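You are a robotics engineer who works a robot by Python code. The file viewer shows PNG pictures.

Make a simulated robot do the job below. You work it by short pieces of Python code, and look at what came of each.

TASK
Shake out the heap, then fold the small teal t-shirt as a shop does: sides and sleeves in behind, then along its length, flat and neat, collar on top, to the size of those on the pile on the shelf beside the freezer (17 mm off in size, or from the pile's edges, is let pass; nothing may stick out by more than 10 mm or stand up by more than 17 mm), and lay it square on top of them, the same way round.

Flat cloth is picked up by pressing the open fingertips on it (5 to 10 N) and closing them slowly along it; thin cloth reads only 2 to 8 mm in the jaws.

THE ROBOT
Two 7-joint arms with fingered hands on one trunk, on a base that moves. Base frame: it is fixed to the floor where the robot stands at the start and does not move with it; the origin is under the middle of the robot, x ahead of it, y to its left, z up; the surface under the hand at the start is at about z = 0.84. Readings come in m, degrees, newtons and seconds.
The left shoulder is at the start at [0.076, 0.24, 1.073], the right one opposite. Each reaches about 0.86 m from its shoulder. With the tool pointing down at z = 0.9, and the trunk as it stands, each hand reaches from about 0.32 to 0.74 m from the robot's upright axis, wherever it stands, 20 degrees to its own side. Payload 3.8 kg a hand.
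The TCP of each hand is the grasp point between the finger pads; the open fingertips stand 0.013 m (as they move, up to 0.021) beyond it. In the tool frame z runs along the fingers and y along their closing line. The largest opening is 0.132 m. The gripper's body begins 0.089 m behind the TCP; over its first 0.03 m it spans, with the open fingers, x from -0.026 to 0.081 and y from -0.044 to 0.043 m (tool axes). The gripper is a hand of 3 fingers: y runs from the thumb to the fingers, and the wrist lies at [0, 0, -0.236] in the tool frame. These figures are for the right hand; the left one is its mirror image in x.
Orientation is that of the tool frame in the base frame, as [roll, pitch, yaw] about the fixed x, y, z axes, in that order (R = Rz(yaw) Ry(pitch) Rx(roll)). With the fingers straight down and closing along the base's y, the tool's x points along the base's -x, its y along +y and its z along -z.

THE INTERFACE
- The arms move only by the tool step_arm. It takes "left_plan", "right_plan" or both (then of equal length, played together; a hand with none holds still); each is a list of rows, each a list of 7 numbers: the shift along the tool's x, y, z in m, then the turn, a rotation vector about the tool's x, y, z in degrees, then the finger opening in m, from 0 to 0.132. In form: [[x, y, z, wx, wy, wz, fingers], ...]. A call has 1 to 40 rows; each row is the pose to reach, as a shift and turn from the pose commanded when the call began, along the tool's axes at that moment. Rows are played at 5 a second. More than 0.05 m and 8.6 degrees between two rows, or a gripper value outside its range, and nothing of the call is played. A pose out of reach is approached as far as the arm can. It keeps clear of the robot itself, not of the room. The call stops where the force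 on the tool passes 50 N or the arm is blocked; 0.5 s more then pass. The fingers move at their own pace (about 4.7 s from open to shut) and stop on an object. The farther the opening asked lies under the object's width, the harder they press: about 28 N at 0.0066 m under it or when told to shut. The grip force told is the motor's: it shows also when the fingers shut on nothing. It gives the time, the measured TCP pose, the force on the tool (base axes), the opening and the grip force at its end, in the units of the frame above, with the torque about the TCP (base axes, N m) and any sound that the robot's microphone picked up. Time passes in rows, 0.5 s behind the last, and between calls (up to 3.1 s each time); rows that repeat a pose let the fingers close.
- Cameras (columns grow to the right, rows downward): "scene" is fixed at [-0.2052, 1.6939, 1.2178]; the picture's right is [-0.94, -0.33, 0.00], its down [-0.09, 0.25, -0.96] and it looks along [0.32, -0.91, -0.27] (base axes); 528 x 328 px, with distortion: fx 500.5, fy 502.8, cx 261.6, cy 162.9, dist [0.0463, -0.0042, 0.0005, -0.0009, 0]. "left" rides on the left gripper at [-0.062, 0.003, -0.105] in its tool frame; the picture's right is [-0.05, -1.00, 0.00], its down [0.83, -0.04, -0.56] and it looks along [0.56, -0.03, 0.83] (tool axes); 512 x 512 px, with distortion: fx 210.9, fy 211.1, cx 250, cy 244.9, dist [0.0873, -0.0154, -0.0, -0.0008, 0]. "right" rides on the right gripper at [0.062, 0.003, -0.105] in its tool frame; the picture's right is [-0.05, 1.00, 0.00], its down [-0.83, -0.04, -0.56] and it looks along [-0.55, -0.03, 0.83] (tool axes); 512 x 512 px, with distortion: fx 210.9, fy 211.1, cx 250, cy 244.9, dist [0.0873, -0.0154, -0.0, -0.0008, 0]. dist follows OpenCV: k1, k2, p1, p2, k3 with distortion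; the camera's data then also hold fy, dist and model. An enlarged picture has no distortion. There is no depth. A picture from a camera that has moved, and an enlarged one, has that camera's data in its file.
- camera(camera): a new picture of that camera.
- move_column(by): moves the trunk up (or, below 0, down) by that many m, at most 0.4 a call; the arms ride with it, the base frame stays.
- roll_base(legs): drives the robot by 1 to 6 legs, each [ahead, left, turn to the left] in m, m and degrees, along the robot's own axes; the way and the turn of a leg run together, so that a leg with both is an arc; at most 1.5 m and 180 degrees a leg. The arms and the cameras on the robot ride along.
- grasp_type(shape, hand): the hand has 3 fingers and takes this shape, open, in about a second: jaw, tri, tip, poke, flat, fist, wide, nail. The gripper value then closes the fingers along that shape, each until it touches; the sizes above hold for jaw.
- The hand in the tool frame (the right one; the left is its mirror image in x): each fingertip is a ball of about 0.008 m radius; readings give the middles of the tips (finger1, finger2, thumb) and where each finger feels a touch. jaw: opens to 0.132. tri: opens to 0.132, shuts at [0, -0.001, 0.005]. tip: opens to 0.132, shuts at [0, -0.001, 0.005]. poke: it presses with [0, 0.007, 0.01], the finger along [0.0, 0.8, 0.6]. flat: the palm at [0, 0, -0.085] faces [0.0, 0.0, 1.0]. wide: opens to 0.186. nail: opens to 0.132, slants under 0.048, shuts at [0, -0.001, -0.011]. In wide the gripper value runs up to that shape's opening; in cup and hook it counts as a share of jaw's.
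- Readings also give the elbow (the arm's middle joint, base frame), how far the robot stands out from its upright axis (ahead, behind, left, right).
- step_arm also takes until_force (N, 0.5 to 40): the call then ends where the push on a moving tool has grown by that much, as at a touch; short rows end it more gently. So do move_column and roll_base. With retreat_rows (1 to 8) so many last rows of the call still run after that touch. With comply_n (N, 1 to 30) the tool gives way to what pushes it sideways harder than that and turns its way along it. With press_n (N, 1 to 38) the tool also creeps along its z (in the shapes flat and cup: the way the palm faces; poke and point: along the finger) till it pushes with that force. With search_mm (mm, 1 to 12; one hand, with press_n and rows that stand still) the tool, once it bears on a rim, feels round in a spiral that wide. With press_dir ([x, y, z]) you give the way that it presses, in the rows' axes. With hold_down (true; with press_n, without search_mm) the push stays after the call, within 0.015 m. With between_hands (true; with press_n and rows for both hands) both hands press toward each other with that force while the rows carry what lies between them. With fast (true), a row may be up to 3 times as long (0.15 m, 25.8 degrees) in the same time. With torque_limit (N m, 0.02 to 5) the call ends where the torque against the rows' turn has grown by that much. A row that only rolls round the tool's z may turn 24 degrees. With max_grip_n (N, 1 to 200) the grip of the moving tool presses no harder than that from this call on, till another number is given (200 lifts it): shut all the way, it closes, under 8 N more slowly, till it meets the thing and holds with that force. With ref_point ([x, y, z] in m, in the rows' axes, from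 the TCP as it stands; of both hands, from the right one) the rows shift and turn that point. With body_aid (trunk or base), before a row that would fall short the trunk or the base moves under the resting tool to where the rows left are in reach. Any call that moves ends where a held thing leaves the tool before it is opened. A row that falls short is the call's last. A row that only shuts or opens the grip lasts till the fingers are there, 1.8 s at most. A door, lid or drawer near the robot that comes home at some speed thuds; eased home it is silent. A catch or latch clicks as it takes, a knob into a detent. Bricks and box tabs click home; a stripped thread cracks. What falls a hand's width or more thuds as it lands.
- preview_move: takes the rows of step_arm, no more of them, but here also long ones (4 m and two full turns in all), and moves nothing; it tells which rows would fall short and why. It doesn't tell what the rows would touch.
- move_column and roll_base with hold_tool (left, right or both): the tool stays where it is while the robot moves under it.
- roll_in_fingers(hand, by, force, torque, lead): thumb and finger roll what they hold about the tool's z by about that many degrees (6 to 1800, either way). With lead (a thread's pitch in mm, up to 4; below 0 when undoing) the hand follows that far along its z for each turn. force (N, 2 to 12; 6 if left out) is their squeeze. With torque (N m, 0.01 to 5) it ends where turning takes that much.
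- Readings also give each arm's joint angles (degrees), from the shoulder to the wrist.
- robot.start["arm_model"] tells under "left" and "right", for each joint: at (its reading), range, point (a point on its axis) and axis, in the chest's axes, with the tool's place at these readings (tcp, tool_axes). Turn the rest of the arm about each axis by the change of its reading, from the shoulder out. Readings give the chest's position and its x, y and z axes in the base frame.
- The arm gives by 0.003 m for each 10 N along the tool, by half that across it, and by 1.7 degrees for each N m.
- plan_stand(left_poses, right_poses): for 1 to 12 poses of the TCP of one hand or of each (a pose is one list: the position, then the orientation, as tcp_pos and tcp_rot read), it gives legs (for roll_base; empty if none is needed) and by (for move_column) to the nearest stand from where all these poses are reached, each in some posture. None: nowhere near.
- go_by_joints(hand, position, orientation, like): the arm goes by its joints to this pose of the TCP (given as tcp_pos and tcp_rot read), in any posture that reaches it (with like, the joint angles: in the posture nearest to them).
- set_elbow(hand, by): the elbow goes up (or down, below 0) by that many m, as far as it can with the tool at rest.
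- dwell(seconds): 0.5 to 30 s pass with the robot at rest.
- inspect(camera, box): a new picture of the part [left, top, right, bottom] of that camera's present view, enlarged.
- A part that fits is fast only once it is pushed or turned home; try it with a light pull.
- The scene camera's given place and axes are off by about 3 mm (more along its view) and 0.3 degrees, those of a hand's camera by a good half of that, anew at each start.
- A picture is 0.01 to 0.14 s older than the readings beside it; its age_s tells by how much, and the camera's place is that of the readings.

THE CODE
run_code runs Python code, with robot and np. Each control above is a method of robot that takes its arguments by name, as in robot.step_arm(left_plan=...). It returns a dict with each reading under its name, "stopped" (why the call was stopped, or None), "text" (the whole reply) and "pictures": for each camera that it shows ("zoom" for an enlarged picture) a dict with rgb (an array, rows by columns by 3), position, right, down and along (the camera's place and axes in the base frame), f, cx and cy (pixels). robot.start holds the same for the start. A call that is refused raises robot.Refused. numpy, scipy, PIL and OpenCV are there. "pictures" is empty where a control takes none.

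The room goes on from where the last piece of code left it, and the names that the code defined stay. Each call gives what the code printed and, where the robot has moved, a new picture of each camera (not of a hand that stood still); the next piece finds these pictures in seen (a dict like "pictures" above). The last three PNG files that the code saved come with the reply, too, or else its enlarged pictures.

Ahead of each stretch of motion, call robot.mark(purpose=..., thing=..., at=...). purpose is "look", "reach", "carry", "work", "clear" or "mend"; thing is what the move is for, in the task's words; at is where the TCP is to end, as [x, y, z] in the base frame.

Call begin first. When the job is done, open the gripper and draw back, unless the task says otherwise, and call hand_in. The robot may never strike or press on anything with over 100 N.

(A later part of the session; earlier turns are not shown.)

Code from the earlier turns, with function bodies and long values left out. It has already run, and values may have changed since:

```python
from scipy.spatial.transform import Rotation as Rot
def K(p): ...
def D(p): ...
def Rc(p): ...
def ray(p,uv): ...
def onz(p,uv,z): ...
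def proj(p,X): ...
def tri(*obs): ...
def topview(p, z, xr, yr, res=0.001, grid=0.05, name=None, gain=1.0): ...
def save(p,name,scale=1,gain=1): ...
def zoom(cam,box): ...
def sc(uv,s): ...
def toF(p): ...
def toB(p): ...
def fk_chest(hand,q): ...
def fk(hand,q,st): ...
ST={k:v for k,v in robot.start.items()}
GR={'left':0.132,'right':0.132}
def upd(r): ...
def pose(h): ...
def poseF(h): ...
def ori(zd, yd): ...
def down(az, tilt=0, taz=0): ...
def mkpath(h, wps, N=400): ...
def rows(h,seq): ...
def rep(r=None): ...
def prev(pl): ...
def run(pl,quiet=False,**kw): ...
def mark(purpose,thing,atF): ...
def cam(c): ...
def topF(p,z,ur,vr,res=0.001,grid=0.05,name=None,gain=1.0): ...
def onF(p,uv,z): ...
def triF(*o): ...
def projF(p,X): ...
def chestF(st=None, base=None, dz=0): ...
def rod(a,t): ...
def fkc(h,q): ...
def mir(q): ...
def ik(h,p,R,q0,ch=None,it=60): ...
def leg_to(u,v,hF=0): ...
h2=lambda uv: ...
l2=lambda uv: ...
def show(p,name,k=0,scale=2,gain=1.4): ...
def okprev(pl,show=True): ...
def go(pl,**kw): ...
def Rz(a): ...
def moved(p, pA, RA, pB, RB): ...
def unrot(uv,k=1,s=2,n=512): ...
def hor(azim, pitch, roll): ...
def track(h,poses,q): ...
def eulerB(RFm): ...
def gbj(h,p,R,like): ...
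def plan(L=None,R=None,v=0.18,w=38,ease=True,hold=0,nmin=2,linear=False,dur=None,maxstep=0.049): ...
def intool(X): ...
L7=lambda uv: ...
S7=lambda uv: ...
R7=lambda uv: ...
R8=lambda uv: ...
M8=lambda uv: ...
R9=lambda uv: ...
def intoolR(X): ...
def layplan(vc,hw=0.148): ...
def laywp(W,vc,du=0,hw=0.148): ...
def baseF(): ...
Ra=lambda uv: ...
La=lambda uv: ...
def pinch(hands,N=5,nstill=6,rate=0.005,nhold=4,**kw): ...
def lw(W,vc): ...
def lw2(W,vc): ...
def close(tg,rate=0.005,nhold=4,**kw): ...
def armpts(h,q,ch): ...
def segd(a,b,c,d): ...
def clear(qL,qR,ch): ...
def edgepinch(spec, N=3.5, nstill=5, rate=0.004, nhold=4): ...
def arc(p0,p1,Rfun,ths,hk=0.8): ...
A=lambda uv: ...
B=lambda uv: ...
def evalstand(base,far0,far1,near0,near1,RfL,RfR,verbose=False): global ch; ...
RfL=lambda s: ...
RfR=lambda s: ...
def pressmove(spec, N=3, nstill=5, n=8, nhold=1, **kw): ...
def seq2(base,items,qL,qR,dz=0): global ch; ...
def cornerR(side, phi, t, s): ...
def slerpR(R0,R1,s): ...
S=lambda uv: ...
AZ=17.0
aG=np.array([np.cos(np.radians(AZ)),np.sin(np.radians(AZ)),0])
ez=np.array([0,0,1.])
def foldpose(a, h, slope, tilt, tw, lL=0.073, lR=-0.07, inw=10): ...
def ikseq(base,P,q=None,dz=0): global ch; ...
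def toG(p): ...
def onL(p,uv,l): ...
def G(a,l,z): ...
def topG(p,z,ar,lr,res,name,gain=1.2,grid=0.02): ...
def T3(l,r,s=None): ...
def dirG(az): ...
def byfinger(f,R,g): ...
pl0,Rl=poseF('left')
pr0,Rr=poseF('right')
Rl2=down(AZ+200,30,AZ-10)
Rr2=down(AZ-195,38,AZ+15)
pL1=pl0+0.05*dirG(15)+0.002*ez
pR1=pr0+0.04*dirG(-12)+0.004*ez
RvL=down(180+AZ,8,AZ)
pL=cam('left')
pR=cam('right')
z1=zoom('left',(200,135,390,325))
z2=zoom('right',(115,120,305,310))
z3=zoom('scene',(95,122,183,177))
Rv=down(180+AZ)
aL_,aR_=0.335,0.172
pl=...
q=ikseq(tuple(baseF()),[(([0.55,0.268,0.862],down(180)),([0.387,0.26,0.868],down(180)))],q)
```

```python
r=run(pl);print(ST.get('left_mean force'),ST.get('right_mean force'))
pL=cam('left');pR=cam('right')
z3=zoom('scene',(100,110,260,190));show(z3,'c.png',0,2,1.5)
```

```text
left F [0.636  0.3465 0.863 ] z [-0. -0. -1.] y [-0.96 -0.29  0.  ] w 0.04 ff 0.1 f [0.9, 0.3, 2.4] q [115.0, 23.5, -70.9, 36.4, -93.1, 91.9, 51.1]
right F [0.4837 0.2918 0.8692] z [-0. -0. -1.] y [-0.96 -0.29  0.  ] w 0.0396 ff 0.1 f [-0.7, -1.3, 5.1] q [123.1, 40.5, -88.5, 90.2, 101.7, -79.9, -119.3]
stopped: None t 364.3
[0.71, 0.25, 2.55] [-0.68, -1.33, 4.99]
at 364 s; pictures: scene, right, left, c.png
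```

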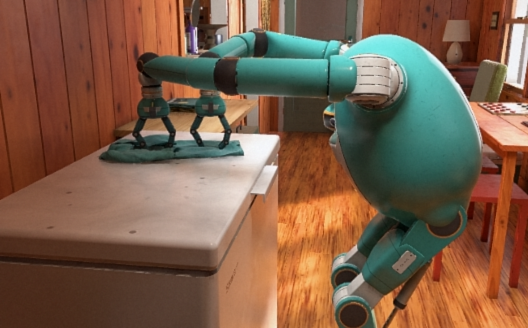

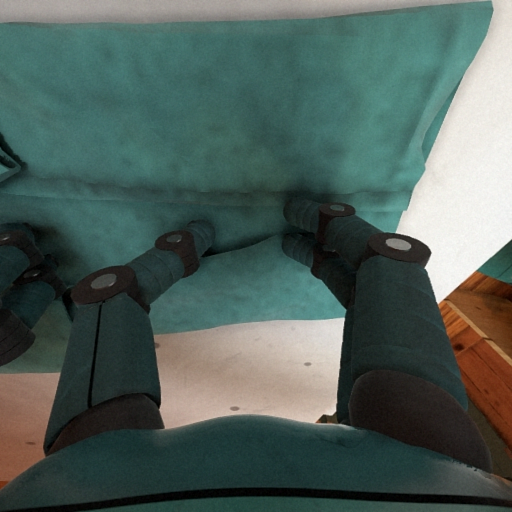

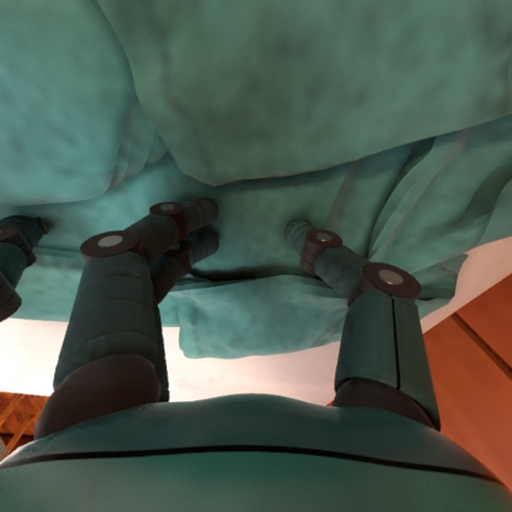

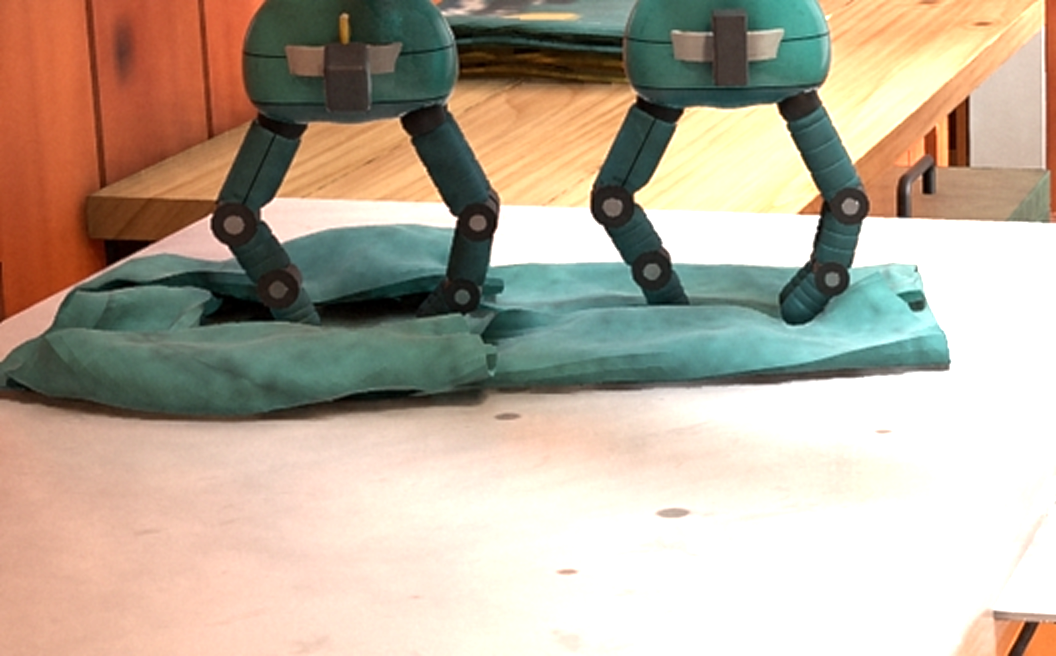

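```python
def rigid(p,R,c0,c1,ang,s):
    M=Rot.from_euler('z',ang*s,degrees=True).as_matrix();c0=np.array(c0,float);c1=np.array(c1,float)
    return (c0+(c1-c0)*s+M@(p-c0),M@R)
pl0,Rl=poseF('left');pr0,Rr=poseF('right');pl0[2]=0.8622;pr0[2]=0.8703
c0=G(0.09,-0.017,0);c1=[0.305,0.26,0]
ss=[0.0,0.25,0.5,0.75,1]
pl=plan(L=[rigid(pl0,Rl,c0,c1,-AZ,s)+(0.043,) for s in ss],R=[rigid(pr0,Rr,c0,c1,-AZ,s)+(0.043,) for s in ss],v=0.055,dur=[0.2,0,0,0,0],hold=1)
r=go(pl)
pl0,Rl=poseF('left');pr0,Rr=poseF('right')
z3=zoom('scene',(125,110,295,195));show(z3,'c.png',0,2,1.5)
```

```text
left F [0.5485 0.2689 0.8624] z [ 0.  0. -1.] y [-1.  0. -0.] w 0.0433 ff 0.0 f [0.7, 0.4, 2.7] q [113.3, 27.0, -70.7, 65.9, -92.4, 92.9, 59.9]
right F [0.3871 0.2605 0.8694] z [-0.  0. -1.] y [-1. -0.  0.] w 0.0418 ff 0.2 f [1.0, -0.5, 3.5] q [125.2, 48.9, -89.3, 115.4, 100.3, -76.0, -85.6]
stopped: None t 367.8
at 368 s; pictures: scene, right, left, c.png
```

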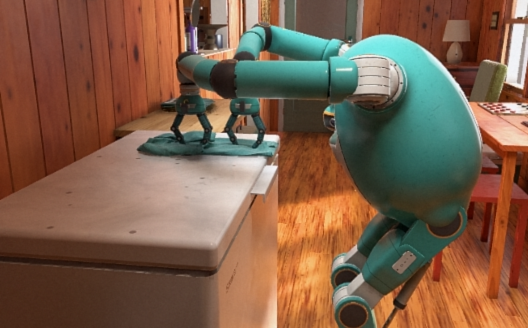

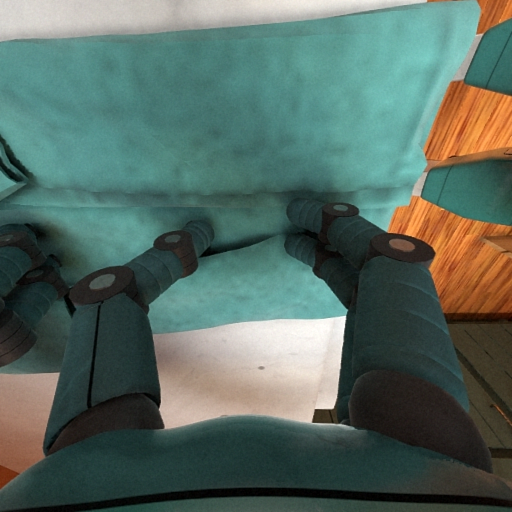

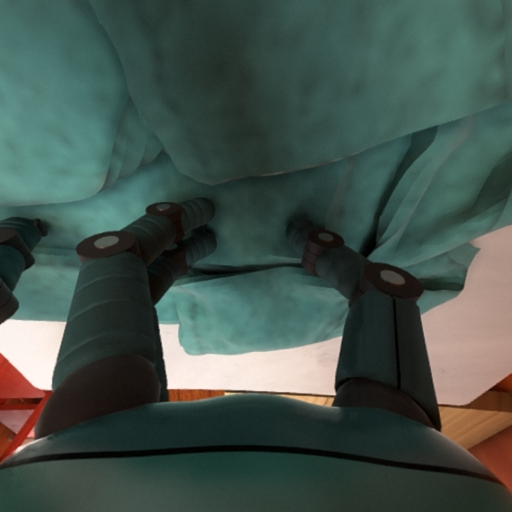

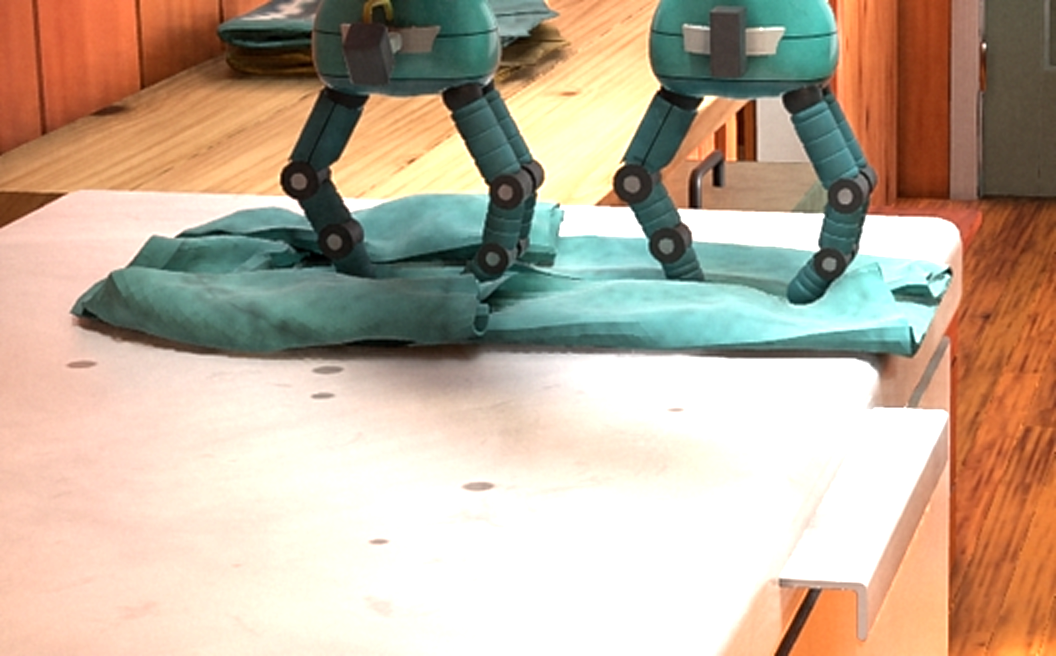

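```python
mark('mend','cuffs of the t-shirt',[0.50,0.34,0.95])
Rv=down(180,5,0)
pl=plan(L=[(pl0+[0,0.005,0.045],Rl,0.05),([0.555,0.345,0.975],Rv,0.09)],R=[(pr0+[0,-0.005,0.045],Rr,0.05),([0.53,0.185,0.98],Rv,0.09)],v=0.14,hold=1)
r=go(pl)
pL=cam('left');pR=cam('right')
topF(pL,0.865,(0.28,0.76),(0.10,0.44),0.0005,0.02,'a.png',1.4);topF(pR,0.87,(0.28,0.76),(0.10,0.44),0.0005,0.02,'b.png',1.4)
z3=zoom('scene',(130,118,230,180));show(z3,'c.png',0,2,1.7)
```

```text
left F [0.5556 0.3453 0.9739] z [ 0.09 -0.   -1.  ] y [-1.    0.   -0.09] w 0.0881 ff 0.1 f [0.3, -0.4, 0.6] q [118.9, 41.4, -65.7, 76.3, -88.9, 99.7, 58.1]
right F [0.5295 0.1846 0.9793] z [ 0.09 -0.01 -1.  ] y [-1.    0.   -0.09] w 0.0892 ff 0.0 f [0.0, -0.9, 0.3] q [129.9, 57.9, -85.5, 92.7, 104.8, -88.0, -114.4]
stopped: None t 370.6
at 371 s; pictures: scene, right, left, a.png, b.png, c.png
```

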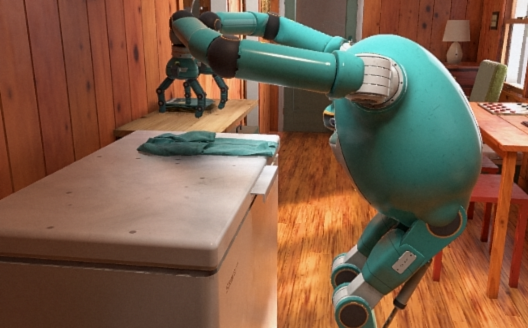

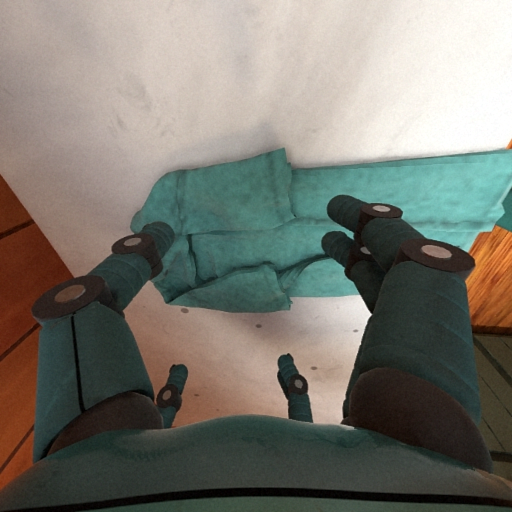

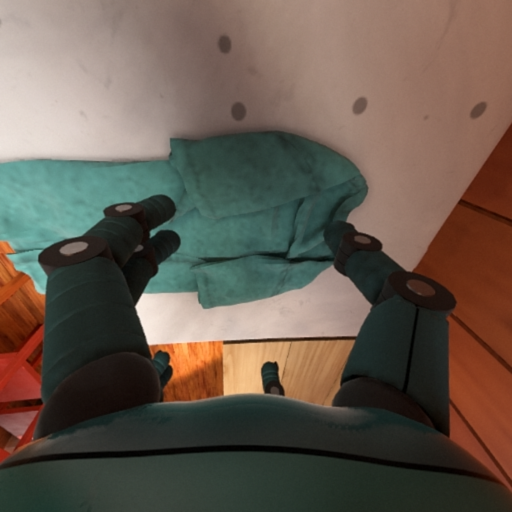

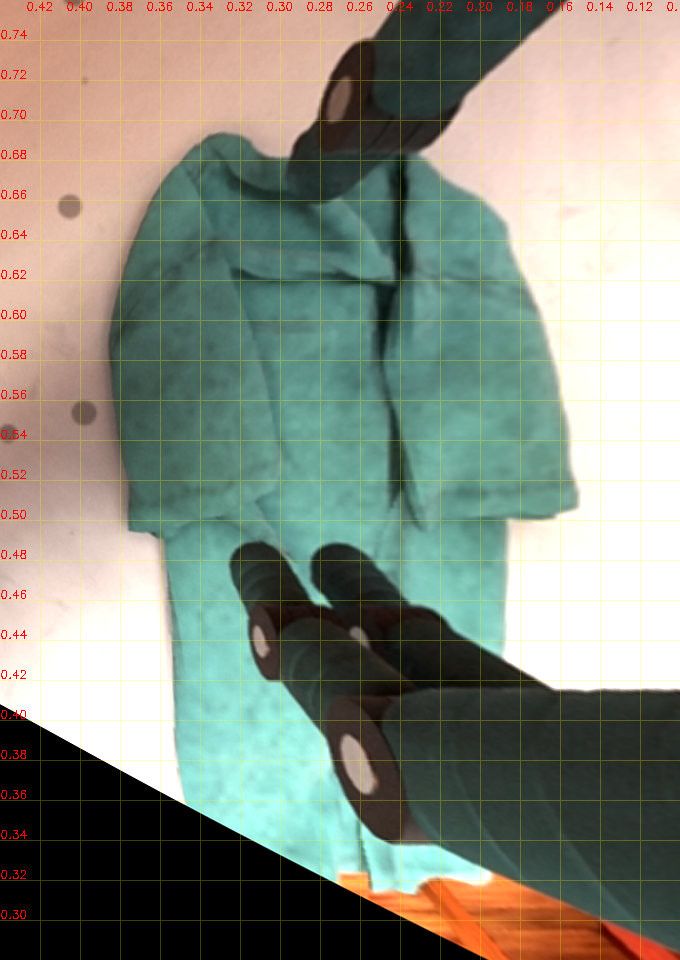

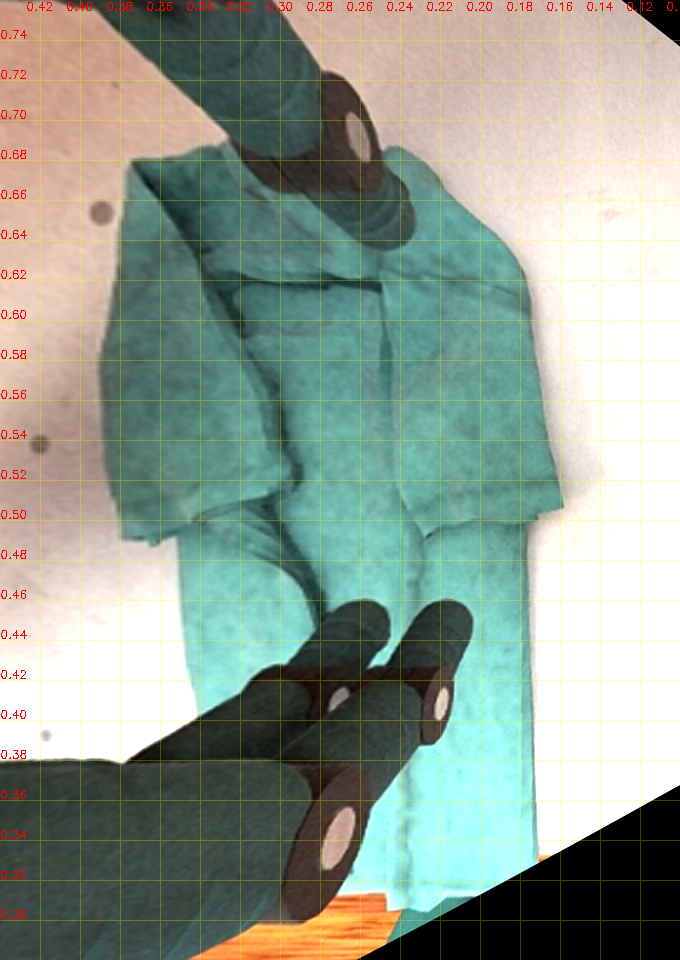

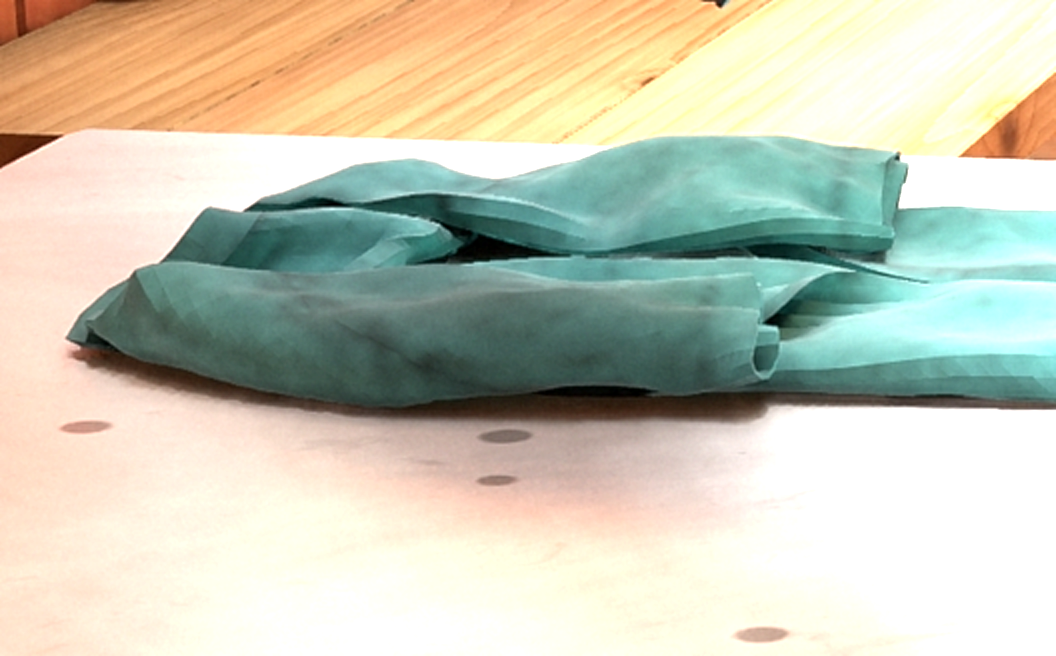

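```python
mark('mend','pleat below the collar of the t-shirt',[0.657,0.280,0.8625])
Rs=down(180,1.5,180)
pl=plan(L=[([0.628,0.287,0.92],Rs,0.052),([0.632,0.283,0.885],Rs,0.052),([0.632,0.283,0.8635],Rs,0.052)],R=[([0.50,0.13,0.98],Rv,0.07),([0.49,0.12,0.98],Rv,0.06),([0.49,0.12,0.98],Rv,0.06)],v=[0.13,0.08,0.04],hold=2)
r=go(pl);print(ST.get('left_mean force'))
z1=zoom('left',(130,80,430,380));show(z1,'a.png',1,2,1.8)
pR=cam('right');topF(pR,0.865,(0.48,0.78),(0.12,0.44),0.0003,0.02,'b.png',1.6)
```

```text
16 rows: ['left hand would fall short: row 8, 9, 10, 11, 12, 13, 14, 15, 16 (row 8: the arm is stretched; short by 0.008 m and 0.0 degrees; the last pose is in reach with the trunk moved by -0.05 m; with body_aid the robot looks for a place from which the rows are in reach)']
Traceback (most recent call last):
  File "code165", line 4, in <module>
    r=go(pl);print(ST.get('left_mean force'))
  File "code24", line 10, in go
    if not okprev(pl,False): raise RuntimeError('not in reach')
                             ^^^^^^^^^^^^^^^^^^^^^^^^^^^^^^^^^^
RuntimeError: not in reach
at 371 s; pictures: scene
```

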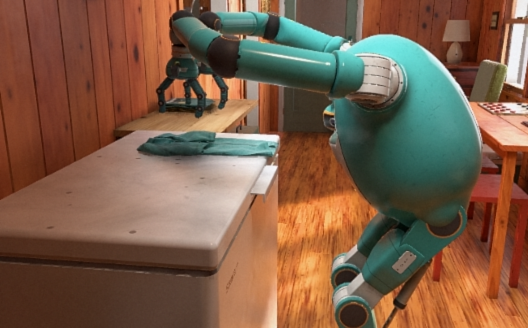

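```python
print(baseF(), poseF('left'), poseF('right'))
pl=cam('left'); pr=cam('right'); ps=cam('scene')
topF(pl,0.858,(0.26,0.80),(0.03,0.55),name='tl.png')
topF(pr,0.858,(0.26,0.80),(0.03,0.55),name='tr.png')
```

```text
[-0.0203  0.2692  3.1   ] (array([0.5556, 0.3453, 0.9739]), array([[-0.0035, -0.9962,  0.0871],
       [-1.    ,  0.0033, -0.002 ],
       [ 0.0017, -0.0872, -0.9962]])) (array([0.5295, 0.1846, 0.9793]), array([[-0.0017, -0.9957,  0.0924],
       [-1.    ,  0.0013, -0.0054],
       [ 0.0052, -0.0924, -0.9957]]))
at 371 s; pictures: tl.png, tr.png
```

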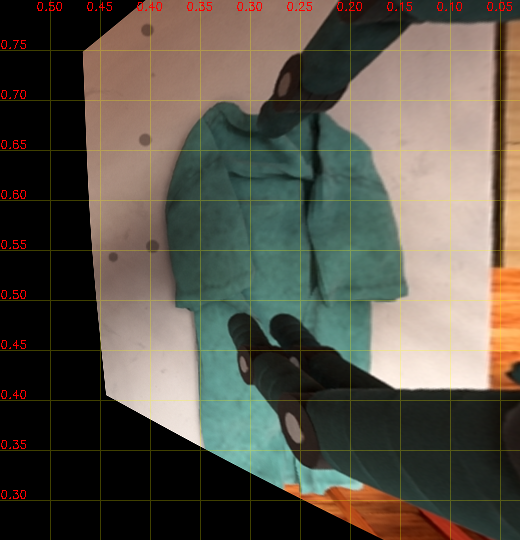

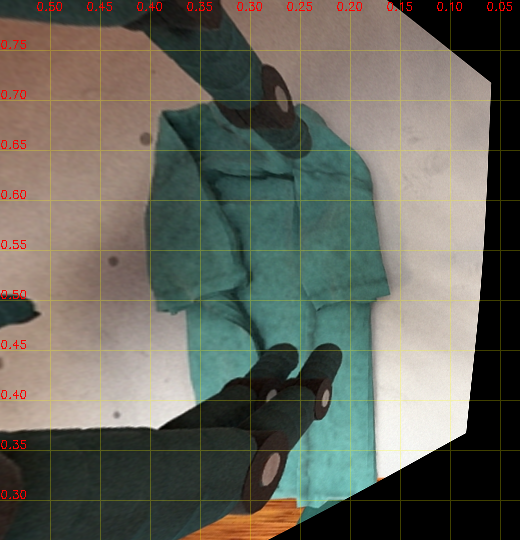

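```python
show(pl,'l.png',0,2,1.5)
show(pr,'r.png',0,2,1.5)
print(projF(ps,np.array([0.5,0.27,0.86])))
c=projF(ps,np.array([0.52,0.27,0.86]))
z=zoom('scene',[int(c[0]-90),int(c[1]-56),int(c[0]+90),int(c[1]+56)])
show(z,'s.png',0,1,1.3)
```

```text
[207.6459 146.1074]
at 371 s; pictures: l.png, r.png, s.png
```

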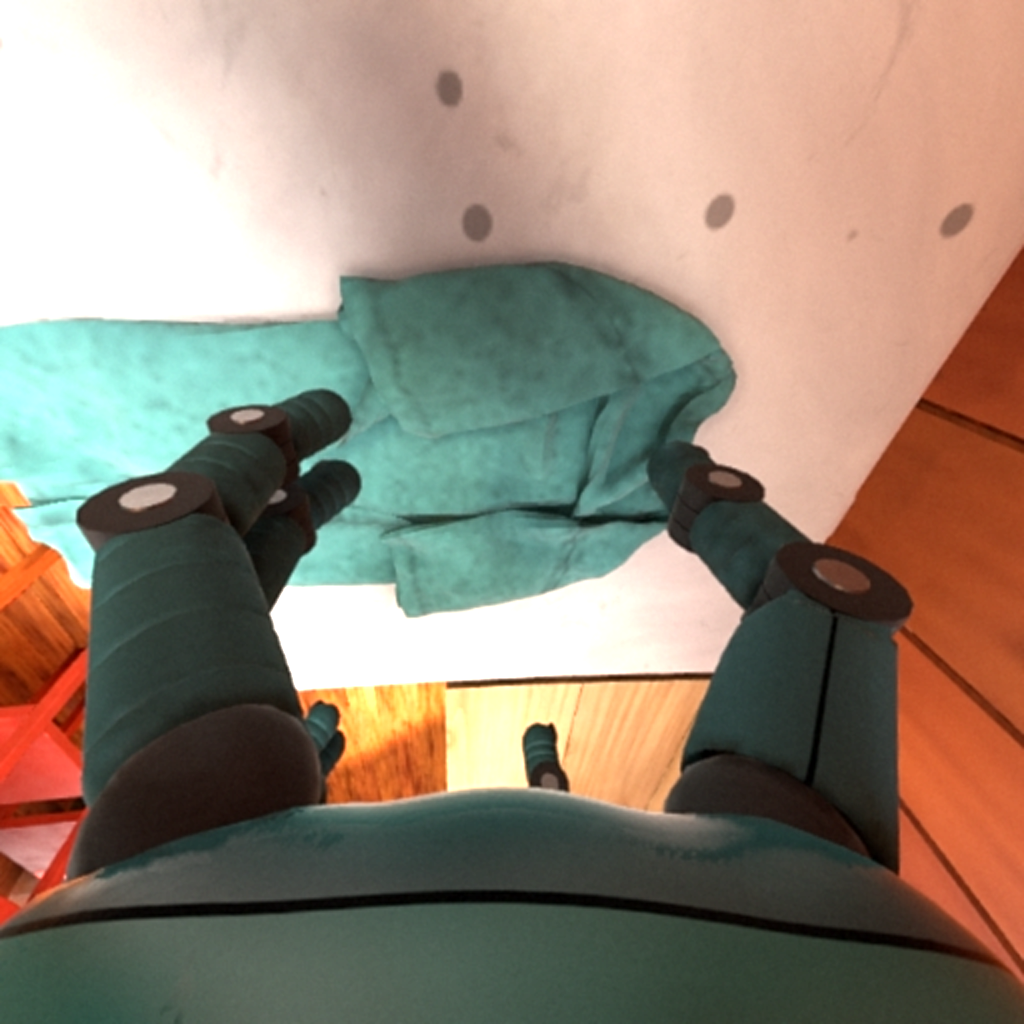

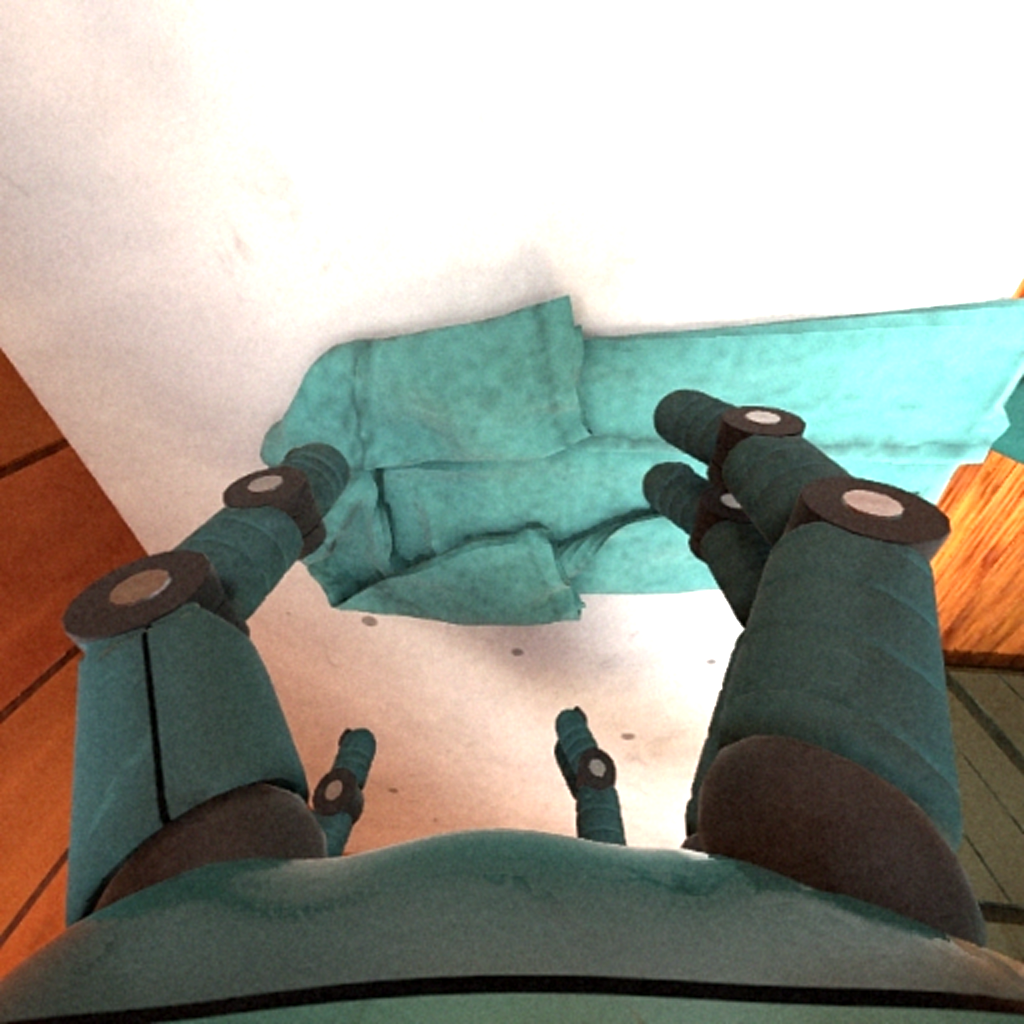

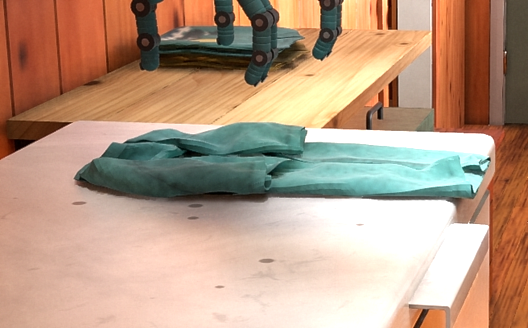

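```python
print(ST['left'].keys() if isinstance(ST,dict) and 'left' in ST else type(ST), GR)
Rd=down(180)
for ue in (0.640,0.644,0.648):
    pl_=plan(L=[((0.628,0.283,0.905),Rd,0.052),((0.630,0.283,0.8635),Rd,0.052),((ue,0.283,0.8635),Rd,0.10)],
         R=[((0.53,0.14,0.98),down(135),0.07),((0.53,0.13,0.97),down(100),0.06),((0.53,0.13,0.97),down(90),0.06)])
    print(ue,len(pl_['left_plan']),okprev(pl_))
m=robot.start['arm_model']
for h in m: 
    try: print(h,[j['range'] for j in m[h]['joints']])
    except Exception as e: print(h,m[h].keys())
```

```text
<class 'dict'> {'left': 0.09, 'right': 0.09}
Traceback (most recent call last):
  File "code168", line 6, in <module>
    print(ue,len(pl_['left_plan']),okprev(pl_))
                 ~~~^^^^^^^^^^^^^
KeyError: 'left_plan'
at 371 s; pictures: none, as the robot has not moved
```

```python
print(type(pl_), {k:(len(v) if hasattr(v,'__len__') else v) for k,v in pl_.items()})
for ue in (0.640,0.644,0.648):
    pl_=plan(L=[((0.628,0.283,0.905),Rd,0.052),((0.630,0.283,0.8635),Rd,0.052),((ue,0.283,0.8635),Rd,0.10)],
         R=[((0.53,0.14,0.98),down(135),0.07),((0.53,0.13,0.97),down(100),0.06),((0.53,0.13,0.97),down(90),0.06)])
    print(ue,okprev(pl_))
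m=robot.start['arm_model']
for h in m: 
    try: print(h,[j['range'] for j in m[h]['joints']])
    except Exception as e: print(h,m[h].keys())
print({k:(v if k!='text' else None) for k,v in ST.items() if k not in('pictures',)})
import dis
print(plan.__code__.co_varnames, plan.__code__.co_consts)
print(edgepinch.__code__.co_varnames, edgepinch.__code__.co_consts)
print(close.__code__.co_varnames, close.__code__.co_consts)
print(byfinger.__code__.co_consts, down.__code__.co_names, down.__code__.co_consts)
print(np.round(down(90,35,-90),3))
```

```text
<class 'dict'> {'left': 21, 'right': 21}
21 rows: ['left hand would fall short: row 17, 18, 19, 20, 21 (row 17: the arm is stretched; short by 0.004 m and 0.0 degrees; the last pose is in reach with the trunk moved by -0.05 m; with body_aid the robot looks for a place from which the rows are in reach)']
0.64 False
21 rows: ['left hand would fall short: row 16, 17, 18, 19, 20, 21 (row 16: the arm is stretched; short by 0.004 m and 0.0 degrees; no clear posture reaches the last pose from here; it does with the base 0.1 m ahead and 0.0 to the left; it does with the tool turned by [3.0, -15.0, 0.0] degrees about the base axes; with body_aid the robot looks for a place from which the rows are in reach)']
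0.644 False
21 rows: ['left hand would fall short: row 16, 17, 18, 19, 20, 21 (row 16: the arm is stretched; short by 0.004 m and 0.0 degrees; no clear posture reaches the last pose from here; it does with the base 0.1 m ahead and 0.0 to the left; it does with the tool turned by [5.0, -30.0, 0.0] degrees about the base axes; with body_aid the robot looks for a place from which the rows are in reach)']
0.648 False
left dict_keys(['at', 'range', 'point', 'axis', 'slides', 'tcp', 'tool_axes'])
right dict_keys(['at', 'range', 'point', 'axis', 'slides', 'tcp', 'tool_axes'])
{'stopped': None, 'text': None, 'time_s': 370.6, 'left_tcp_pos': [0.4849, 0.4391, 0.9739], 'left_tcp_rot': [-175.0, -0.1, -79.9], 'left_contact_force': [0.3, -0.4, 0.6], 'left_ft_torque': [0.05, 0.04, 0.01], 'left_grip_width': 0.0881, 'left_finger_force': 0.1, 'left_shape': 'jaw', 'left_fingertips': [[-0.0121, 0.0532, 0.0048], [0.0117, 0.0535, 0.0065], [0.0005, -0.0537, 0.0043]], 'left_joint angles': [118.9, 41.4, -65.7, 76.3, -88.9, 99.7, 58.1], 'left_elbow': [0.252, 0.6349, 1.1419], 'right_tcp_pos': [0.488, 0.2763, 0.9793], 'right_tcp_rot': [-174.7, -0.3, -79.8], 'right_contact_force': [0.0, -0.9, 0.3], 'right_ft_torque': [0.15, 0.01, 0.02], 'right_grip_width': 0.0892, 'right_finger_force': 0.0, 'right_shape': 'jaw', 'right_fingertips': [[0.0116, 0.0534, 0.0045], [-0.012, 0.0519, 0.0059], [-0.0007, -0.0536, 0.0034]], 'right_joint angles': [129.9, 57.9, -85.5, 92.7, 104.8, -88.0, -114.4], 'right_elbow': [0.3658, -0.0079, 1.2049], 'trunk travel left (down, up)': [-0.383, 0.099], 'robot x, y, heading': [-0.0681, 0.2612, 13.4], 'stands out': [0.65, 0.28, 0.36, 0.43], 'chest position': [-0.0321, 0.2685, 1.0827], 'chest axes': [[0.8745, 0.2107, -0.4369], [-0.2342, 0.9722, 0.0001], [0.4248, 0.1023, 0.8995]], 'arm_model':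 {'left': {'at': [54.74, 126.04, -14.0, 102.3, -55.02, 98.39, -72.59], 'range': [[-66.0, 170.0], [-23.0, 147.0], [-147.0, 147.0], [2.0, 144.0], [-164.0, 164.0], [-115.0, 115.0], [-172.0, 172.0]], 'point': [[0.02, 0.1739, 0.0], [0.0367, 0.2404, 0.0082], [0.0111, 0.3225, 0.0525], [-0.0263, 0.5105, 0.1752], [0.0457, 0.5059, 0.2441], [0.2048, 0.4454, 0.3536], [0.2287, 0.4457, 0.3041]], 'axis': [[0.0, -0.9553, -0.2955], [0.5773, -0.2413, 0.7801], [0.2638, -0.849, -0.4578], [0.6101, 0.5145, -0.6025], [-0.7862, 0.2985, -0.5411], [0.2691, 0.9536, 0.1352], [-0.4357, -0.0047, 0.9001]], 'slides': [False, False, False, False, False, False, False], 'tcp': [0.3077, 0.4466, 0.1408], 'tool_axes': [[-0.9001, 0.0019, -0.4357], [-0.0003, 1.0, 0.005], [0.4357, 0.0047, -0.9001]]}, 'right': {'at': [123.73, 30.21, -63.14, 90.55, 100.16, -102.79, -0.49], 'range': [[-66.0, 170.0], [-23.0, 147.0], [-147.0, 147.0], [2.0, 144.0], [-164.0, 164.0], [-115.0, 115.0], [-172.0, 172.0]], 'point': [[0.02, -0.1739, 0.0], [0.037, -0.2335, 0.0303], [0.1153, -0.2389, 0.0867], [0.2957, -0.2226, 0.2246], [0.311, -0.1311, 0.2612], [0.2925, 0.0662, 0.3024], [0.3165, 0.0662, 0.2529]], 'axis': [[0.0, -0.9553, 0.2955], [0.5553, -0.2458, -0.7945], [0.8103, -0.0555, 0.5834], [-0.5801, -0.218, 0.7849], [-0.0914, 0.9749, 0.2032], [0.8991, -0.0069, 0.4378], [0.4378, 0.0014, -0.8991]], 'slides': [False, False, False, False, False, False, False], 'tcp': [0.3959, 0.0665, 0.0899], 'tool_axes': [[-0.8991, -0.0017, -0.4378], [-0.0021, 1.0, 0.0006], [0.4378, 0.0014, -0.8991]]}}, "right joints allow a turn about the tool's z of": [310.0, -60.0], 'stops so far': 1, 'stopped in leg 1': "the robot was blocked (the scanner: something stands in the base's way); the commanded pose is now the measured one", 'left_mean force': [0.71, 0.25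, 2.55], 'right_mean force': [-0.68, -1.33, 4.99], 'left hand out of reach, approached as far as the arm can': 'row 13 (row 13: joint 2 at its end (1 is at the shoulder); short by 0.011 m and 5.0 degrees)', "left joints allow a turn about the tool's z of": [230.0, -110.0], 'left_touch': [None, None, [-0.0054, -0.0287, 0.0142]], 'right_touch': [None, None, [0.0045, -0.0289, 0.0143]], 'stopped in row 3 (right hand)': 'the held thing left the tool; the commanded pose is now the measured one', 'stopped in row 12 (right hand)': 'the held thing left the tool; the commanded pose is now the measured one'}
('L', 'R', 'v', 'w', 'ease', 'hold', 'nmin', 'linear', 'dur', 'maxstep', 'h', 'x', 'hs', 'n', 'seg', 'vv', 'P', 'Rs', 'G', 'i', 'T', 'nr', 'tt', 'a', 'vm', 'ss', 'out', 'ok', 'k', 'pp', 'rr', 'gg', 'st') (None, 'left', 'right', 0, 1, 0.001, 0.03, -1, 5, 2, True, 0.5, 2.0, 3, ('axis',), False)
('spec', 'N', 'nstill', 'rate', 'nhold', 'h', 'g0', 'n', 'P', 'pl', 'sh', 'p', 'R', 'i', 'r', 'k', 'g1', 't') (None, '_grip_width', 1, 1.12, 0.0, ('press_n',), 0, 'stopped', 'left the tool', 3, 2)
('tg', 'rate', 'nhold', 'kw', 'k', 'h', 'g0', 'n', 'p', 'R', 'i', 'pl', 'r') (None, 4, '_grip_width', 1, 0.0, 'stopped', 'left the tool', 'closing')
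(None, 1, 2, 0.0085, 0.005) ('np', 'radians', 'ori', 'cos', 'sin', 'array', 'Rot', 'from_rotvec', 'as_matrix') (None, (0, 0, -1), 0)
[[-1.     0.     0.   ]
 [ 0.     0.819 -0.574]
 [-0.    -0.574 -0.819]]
at 371 s; pictures: scene
```

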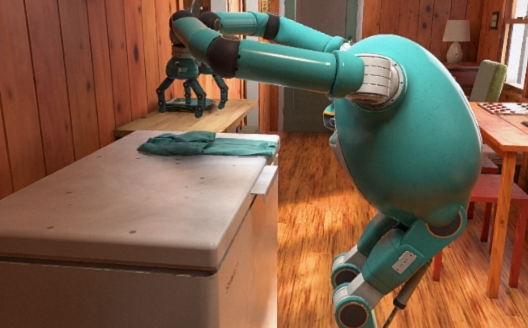

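```python
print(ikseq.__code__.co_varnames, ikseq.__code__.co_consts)
P=[(((0.63,0.283,0.8635),down(180,8,-90)),((0.53,0.13,0.97),down(120))),
   (((0.650,0.283,0.8635),down(180,8,-90)),((0.53,0.13,0.97),down(90))),
   (((0.56,0.32,0.93),down(90,25,90)),((0.54,0.21,0.93),down(90,25,-90))),
   (((0.56,0.32,0.875),down(90,30,90)),((0.54,0.22,0.875),down(90,30,-90))),
   (((0.60,0.38,0.96),down(60,15,60)),((0.60,0.15,0.96),down(120,15,-60))),
   (((0.63,0.48,0.88),down(28,15,0)),((0.63,0.055,0.88),down(152,15,0))),
   (((0.63,0.48,0.88),down(28,15,0)),((0.63,0.18,0.99),down(90,20,0))),
   (((0.63,0.48,0.88),down(28,15,0)),((0.63,0.30,0.885),down(28,25,28))),
   (((0.63,0.36,0.99),down(90,20,0)),((0.58,0.10,0.97),down(60,15,0))),
   (((0.63,0.23,0.89),down(152,25,-28)),((0.58,0.05,0.97),down(60,15,0)))]
P=[((np.array(a[0]),a[1]),(np.array(b[0]),b[1])) for a,b in P]
for dz in (0,-0.05,-0.09):
    print('dz',dz); o=ikseq(baseF(),P,dz=dz)
```

```text
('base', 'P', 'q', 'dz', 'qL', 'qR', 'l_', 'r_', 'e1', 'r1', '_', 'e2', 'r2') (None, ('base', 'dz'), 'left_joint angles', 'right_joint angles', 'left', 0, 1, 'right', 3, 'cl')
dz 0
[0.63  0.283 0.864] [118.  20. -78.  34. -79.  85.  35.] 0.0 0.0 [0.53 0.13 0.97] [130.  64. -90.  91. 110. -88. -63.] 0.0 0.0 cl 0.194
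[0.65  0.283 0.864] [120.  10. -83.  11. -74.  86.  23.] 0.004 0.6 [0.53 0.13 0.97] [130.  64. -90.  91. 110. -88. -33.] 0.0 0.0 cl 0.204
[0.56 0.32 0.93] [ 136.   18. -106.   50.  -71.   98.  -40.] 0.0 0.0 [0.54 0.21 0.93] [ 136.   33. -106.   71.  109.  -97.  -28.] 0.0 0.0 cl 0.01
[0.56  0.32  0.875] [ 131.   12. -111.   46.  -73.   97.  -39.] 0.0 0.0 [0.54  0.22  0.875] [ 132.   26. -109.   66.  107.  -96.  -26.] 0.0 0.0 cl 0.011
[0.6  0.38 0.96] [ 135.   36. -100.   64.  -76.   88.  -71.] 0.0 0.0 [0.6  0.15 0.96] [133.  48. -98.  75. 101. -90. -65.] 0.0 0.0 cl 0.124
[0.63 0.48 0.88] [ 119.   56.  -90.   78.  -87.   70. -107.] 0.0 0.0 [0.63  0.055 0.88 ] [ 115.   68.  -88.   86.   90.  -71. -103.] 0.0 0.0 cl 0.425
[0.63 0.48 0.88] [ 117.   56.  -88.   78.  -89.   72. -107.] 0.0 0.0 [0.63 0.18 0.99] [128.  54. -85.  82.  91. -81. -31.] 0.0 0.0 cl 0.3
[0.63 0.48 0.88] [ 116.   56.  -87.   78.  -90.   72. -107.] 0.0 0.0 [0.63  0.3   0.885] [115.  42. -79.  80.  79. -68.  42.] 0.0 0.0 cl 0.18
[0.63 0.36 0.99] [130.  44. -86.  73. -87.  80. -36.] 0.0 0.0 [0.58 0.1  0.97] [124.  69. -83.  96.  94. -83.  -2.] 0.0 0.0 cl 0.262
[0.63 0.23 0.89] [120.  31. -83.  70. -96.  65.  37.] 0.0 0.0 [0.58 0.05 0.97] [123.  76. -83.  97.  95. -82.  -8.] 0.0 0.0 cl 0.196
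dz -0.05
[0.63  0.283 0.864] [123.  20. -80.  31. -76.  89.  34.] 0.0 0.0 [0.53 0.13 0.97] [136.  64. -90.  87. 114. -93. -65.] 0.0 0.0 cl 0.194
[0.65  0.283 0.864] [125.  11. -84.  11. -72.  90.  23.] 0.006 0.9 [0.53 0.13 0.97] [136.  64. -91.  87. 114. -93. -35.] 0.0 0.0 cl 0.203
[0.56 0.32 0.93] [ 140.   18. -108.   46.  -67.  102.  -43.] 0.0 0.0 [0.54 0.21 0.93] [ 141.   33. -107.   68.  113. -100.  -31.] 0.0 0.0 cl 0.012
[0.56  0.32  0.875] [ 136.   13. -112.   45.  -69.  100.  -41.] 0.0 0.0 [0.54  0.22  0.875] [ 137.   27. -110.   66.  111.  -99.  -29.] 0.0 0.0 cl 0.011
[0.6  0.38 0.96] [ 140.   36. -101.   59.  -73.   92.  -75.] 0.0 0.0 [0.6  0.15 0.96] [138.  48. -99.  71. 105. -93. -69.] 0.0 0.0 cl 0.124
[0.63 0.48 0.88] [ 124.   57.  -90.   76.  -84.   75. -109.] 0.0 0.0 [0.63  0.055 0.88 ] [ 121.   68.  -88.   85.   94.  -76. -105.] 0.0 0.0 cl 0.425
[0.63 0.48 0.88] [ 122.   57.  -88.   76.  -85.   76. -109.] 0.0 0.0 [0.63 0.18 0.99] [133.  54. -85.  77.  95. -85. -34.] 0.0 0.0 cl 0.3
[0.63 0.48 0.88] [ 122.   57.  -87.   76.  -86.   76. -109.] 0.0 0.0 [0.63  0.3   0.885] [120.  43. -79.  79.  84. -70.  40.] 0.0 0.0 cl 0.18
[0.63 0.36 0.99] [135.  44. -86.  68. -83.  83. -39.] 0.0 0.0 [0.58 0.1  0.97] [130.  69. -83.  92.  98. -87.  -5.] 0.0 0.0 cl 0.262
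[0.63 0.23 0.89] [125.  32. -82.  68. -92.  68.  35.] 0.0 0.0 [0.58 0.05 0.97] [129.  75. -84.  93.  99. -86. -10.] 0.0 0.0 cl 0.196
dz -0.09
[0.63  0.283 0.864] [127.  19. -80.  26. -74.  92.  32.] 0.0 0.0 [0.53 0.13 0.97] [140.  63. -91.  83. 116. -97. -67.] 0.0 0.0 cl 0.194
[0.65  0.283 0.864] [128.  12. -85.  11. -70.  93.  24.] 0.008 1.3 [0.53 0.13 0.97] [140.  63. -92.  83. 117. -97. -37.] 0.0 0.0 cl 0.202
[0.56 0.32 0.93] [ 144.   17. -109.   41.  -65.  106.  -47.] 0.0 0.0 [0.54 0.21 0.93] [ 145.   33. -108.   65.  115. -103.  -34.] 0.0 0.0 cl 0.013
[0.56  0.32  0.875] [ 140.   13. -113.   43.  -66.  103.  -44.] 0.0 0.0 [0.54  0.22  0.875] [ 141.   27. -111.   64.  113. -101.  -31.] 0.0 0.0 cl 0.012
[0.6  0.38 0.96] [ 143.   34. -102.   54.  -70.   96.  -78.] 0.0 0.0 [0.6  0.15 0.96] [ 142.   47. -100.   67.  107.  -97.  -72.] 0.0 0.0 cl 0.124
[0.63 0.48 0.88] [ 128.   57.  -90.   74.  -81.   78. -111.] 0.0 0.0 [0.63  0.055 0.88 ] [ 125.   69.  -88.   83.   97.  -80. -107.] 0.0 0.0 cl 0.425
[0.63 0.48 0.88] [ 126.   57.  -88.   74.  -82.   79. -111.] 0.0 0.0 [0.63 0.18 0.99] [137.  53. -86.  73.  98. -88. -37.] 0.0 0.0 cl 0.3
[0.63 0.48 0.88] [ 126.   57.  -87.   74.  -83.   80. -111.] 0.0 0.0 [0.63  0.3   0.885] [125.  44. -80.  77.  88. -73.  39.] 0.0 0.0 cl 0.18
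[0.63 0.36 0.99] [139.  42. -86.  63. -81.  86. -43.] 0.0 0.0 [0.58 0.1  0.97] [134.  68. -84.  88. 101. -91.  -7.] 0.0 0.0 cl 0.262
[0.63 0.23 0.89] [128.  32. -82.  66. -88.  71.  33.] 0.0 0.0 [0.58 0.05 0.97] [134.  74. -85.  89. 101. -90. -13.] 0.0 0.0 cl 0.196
at 371 s; pictures: none, as the robot has not moved
```

```python
Rd=down(180,12,-97)
pl_=plan(L=[((0.626,0.283,0.90),Rd,0.052),((0.630,0.283,0.8650),Rd,0.052),((0.644,0.283,0.8650),Rd,0.10)])
ok=okprev(pl_)
if ok:
    mark('reach','pleat under the collar of the teal t-shirt',(0.630,0.283,0.865))
    r=go(plan(L=[((0.624,0.286,0.915),Rd,0.052),((0.630,0.283,0.8665),Rd,0.052)],
              R=[((0.525,0.14,0.985),down(150,5,0),0.08),((0.52,0.11,0.99),down(125,5,0),0.07)],hold=2,v=0.12))
    print(ST['left_fingertips'],ST.get('left_touch'),ST.get('left_mean force'))
    show(cam('left'),'l.png',0,2,1.5); show(cam('right'),'r.png',0,2,1.5)
```

```text
18 rows: ['every row is in reach']
left F [0.6299 0.2826 0.8665] z [-0.03 -0.21 -0.98] y [-1.    0.    0.03] w 0.0514 ff 0.0 f [0.4, -0.2, 1.3] q [114.4, 20.2, -65.4, 33.1, -87.8, 87.9, 33.8]
right F [0.5194 0.1098 0.9897] z [ 0.09  0.   -1.  ] y [-0.57  0.82 -0.05] w 0.0692 ff 0.1 f [-0.2, -0.6, 0.2] q [132.6, 70.3, -89.6, 99.3, 107.3, -86.9, -65.4]
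stopped: None t 373.5
[[-0.0122, 0.0341, 0.0051], [0.0119, 0.0343, 0.0058], [0.0, -0.0356, 0.0041]] [None, None, [-0.0054, -0.0287, 0.0142]] [0.12, -0.09, 1.27]
at 374 s; pictures: scene, right, left, l.png, r.png
```

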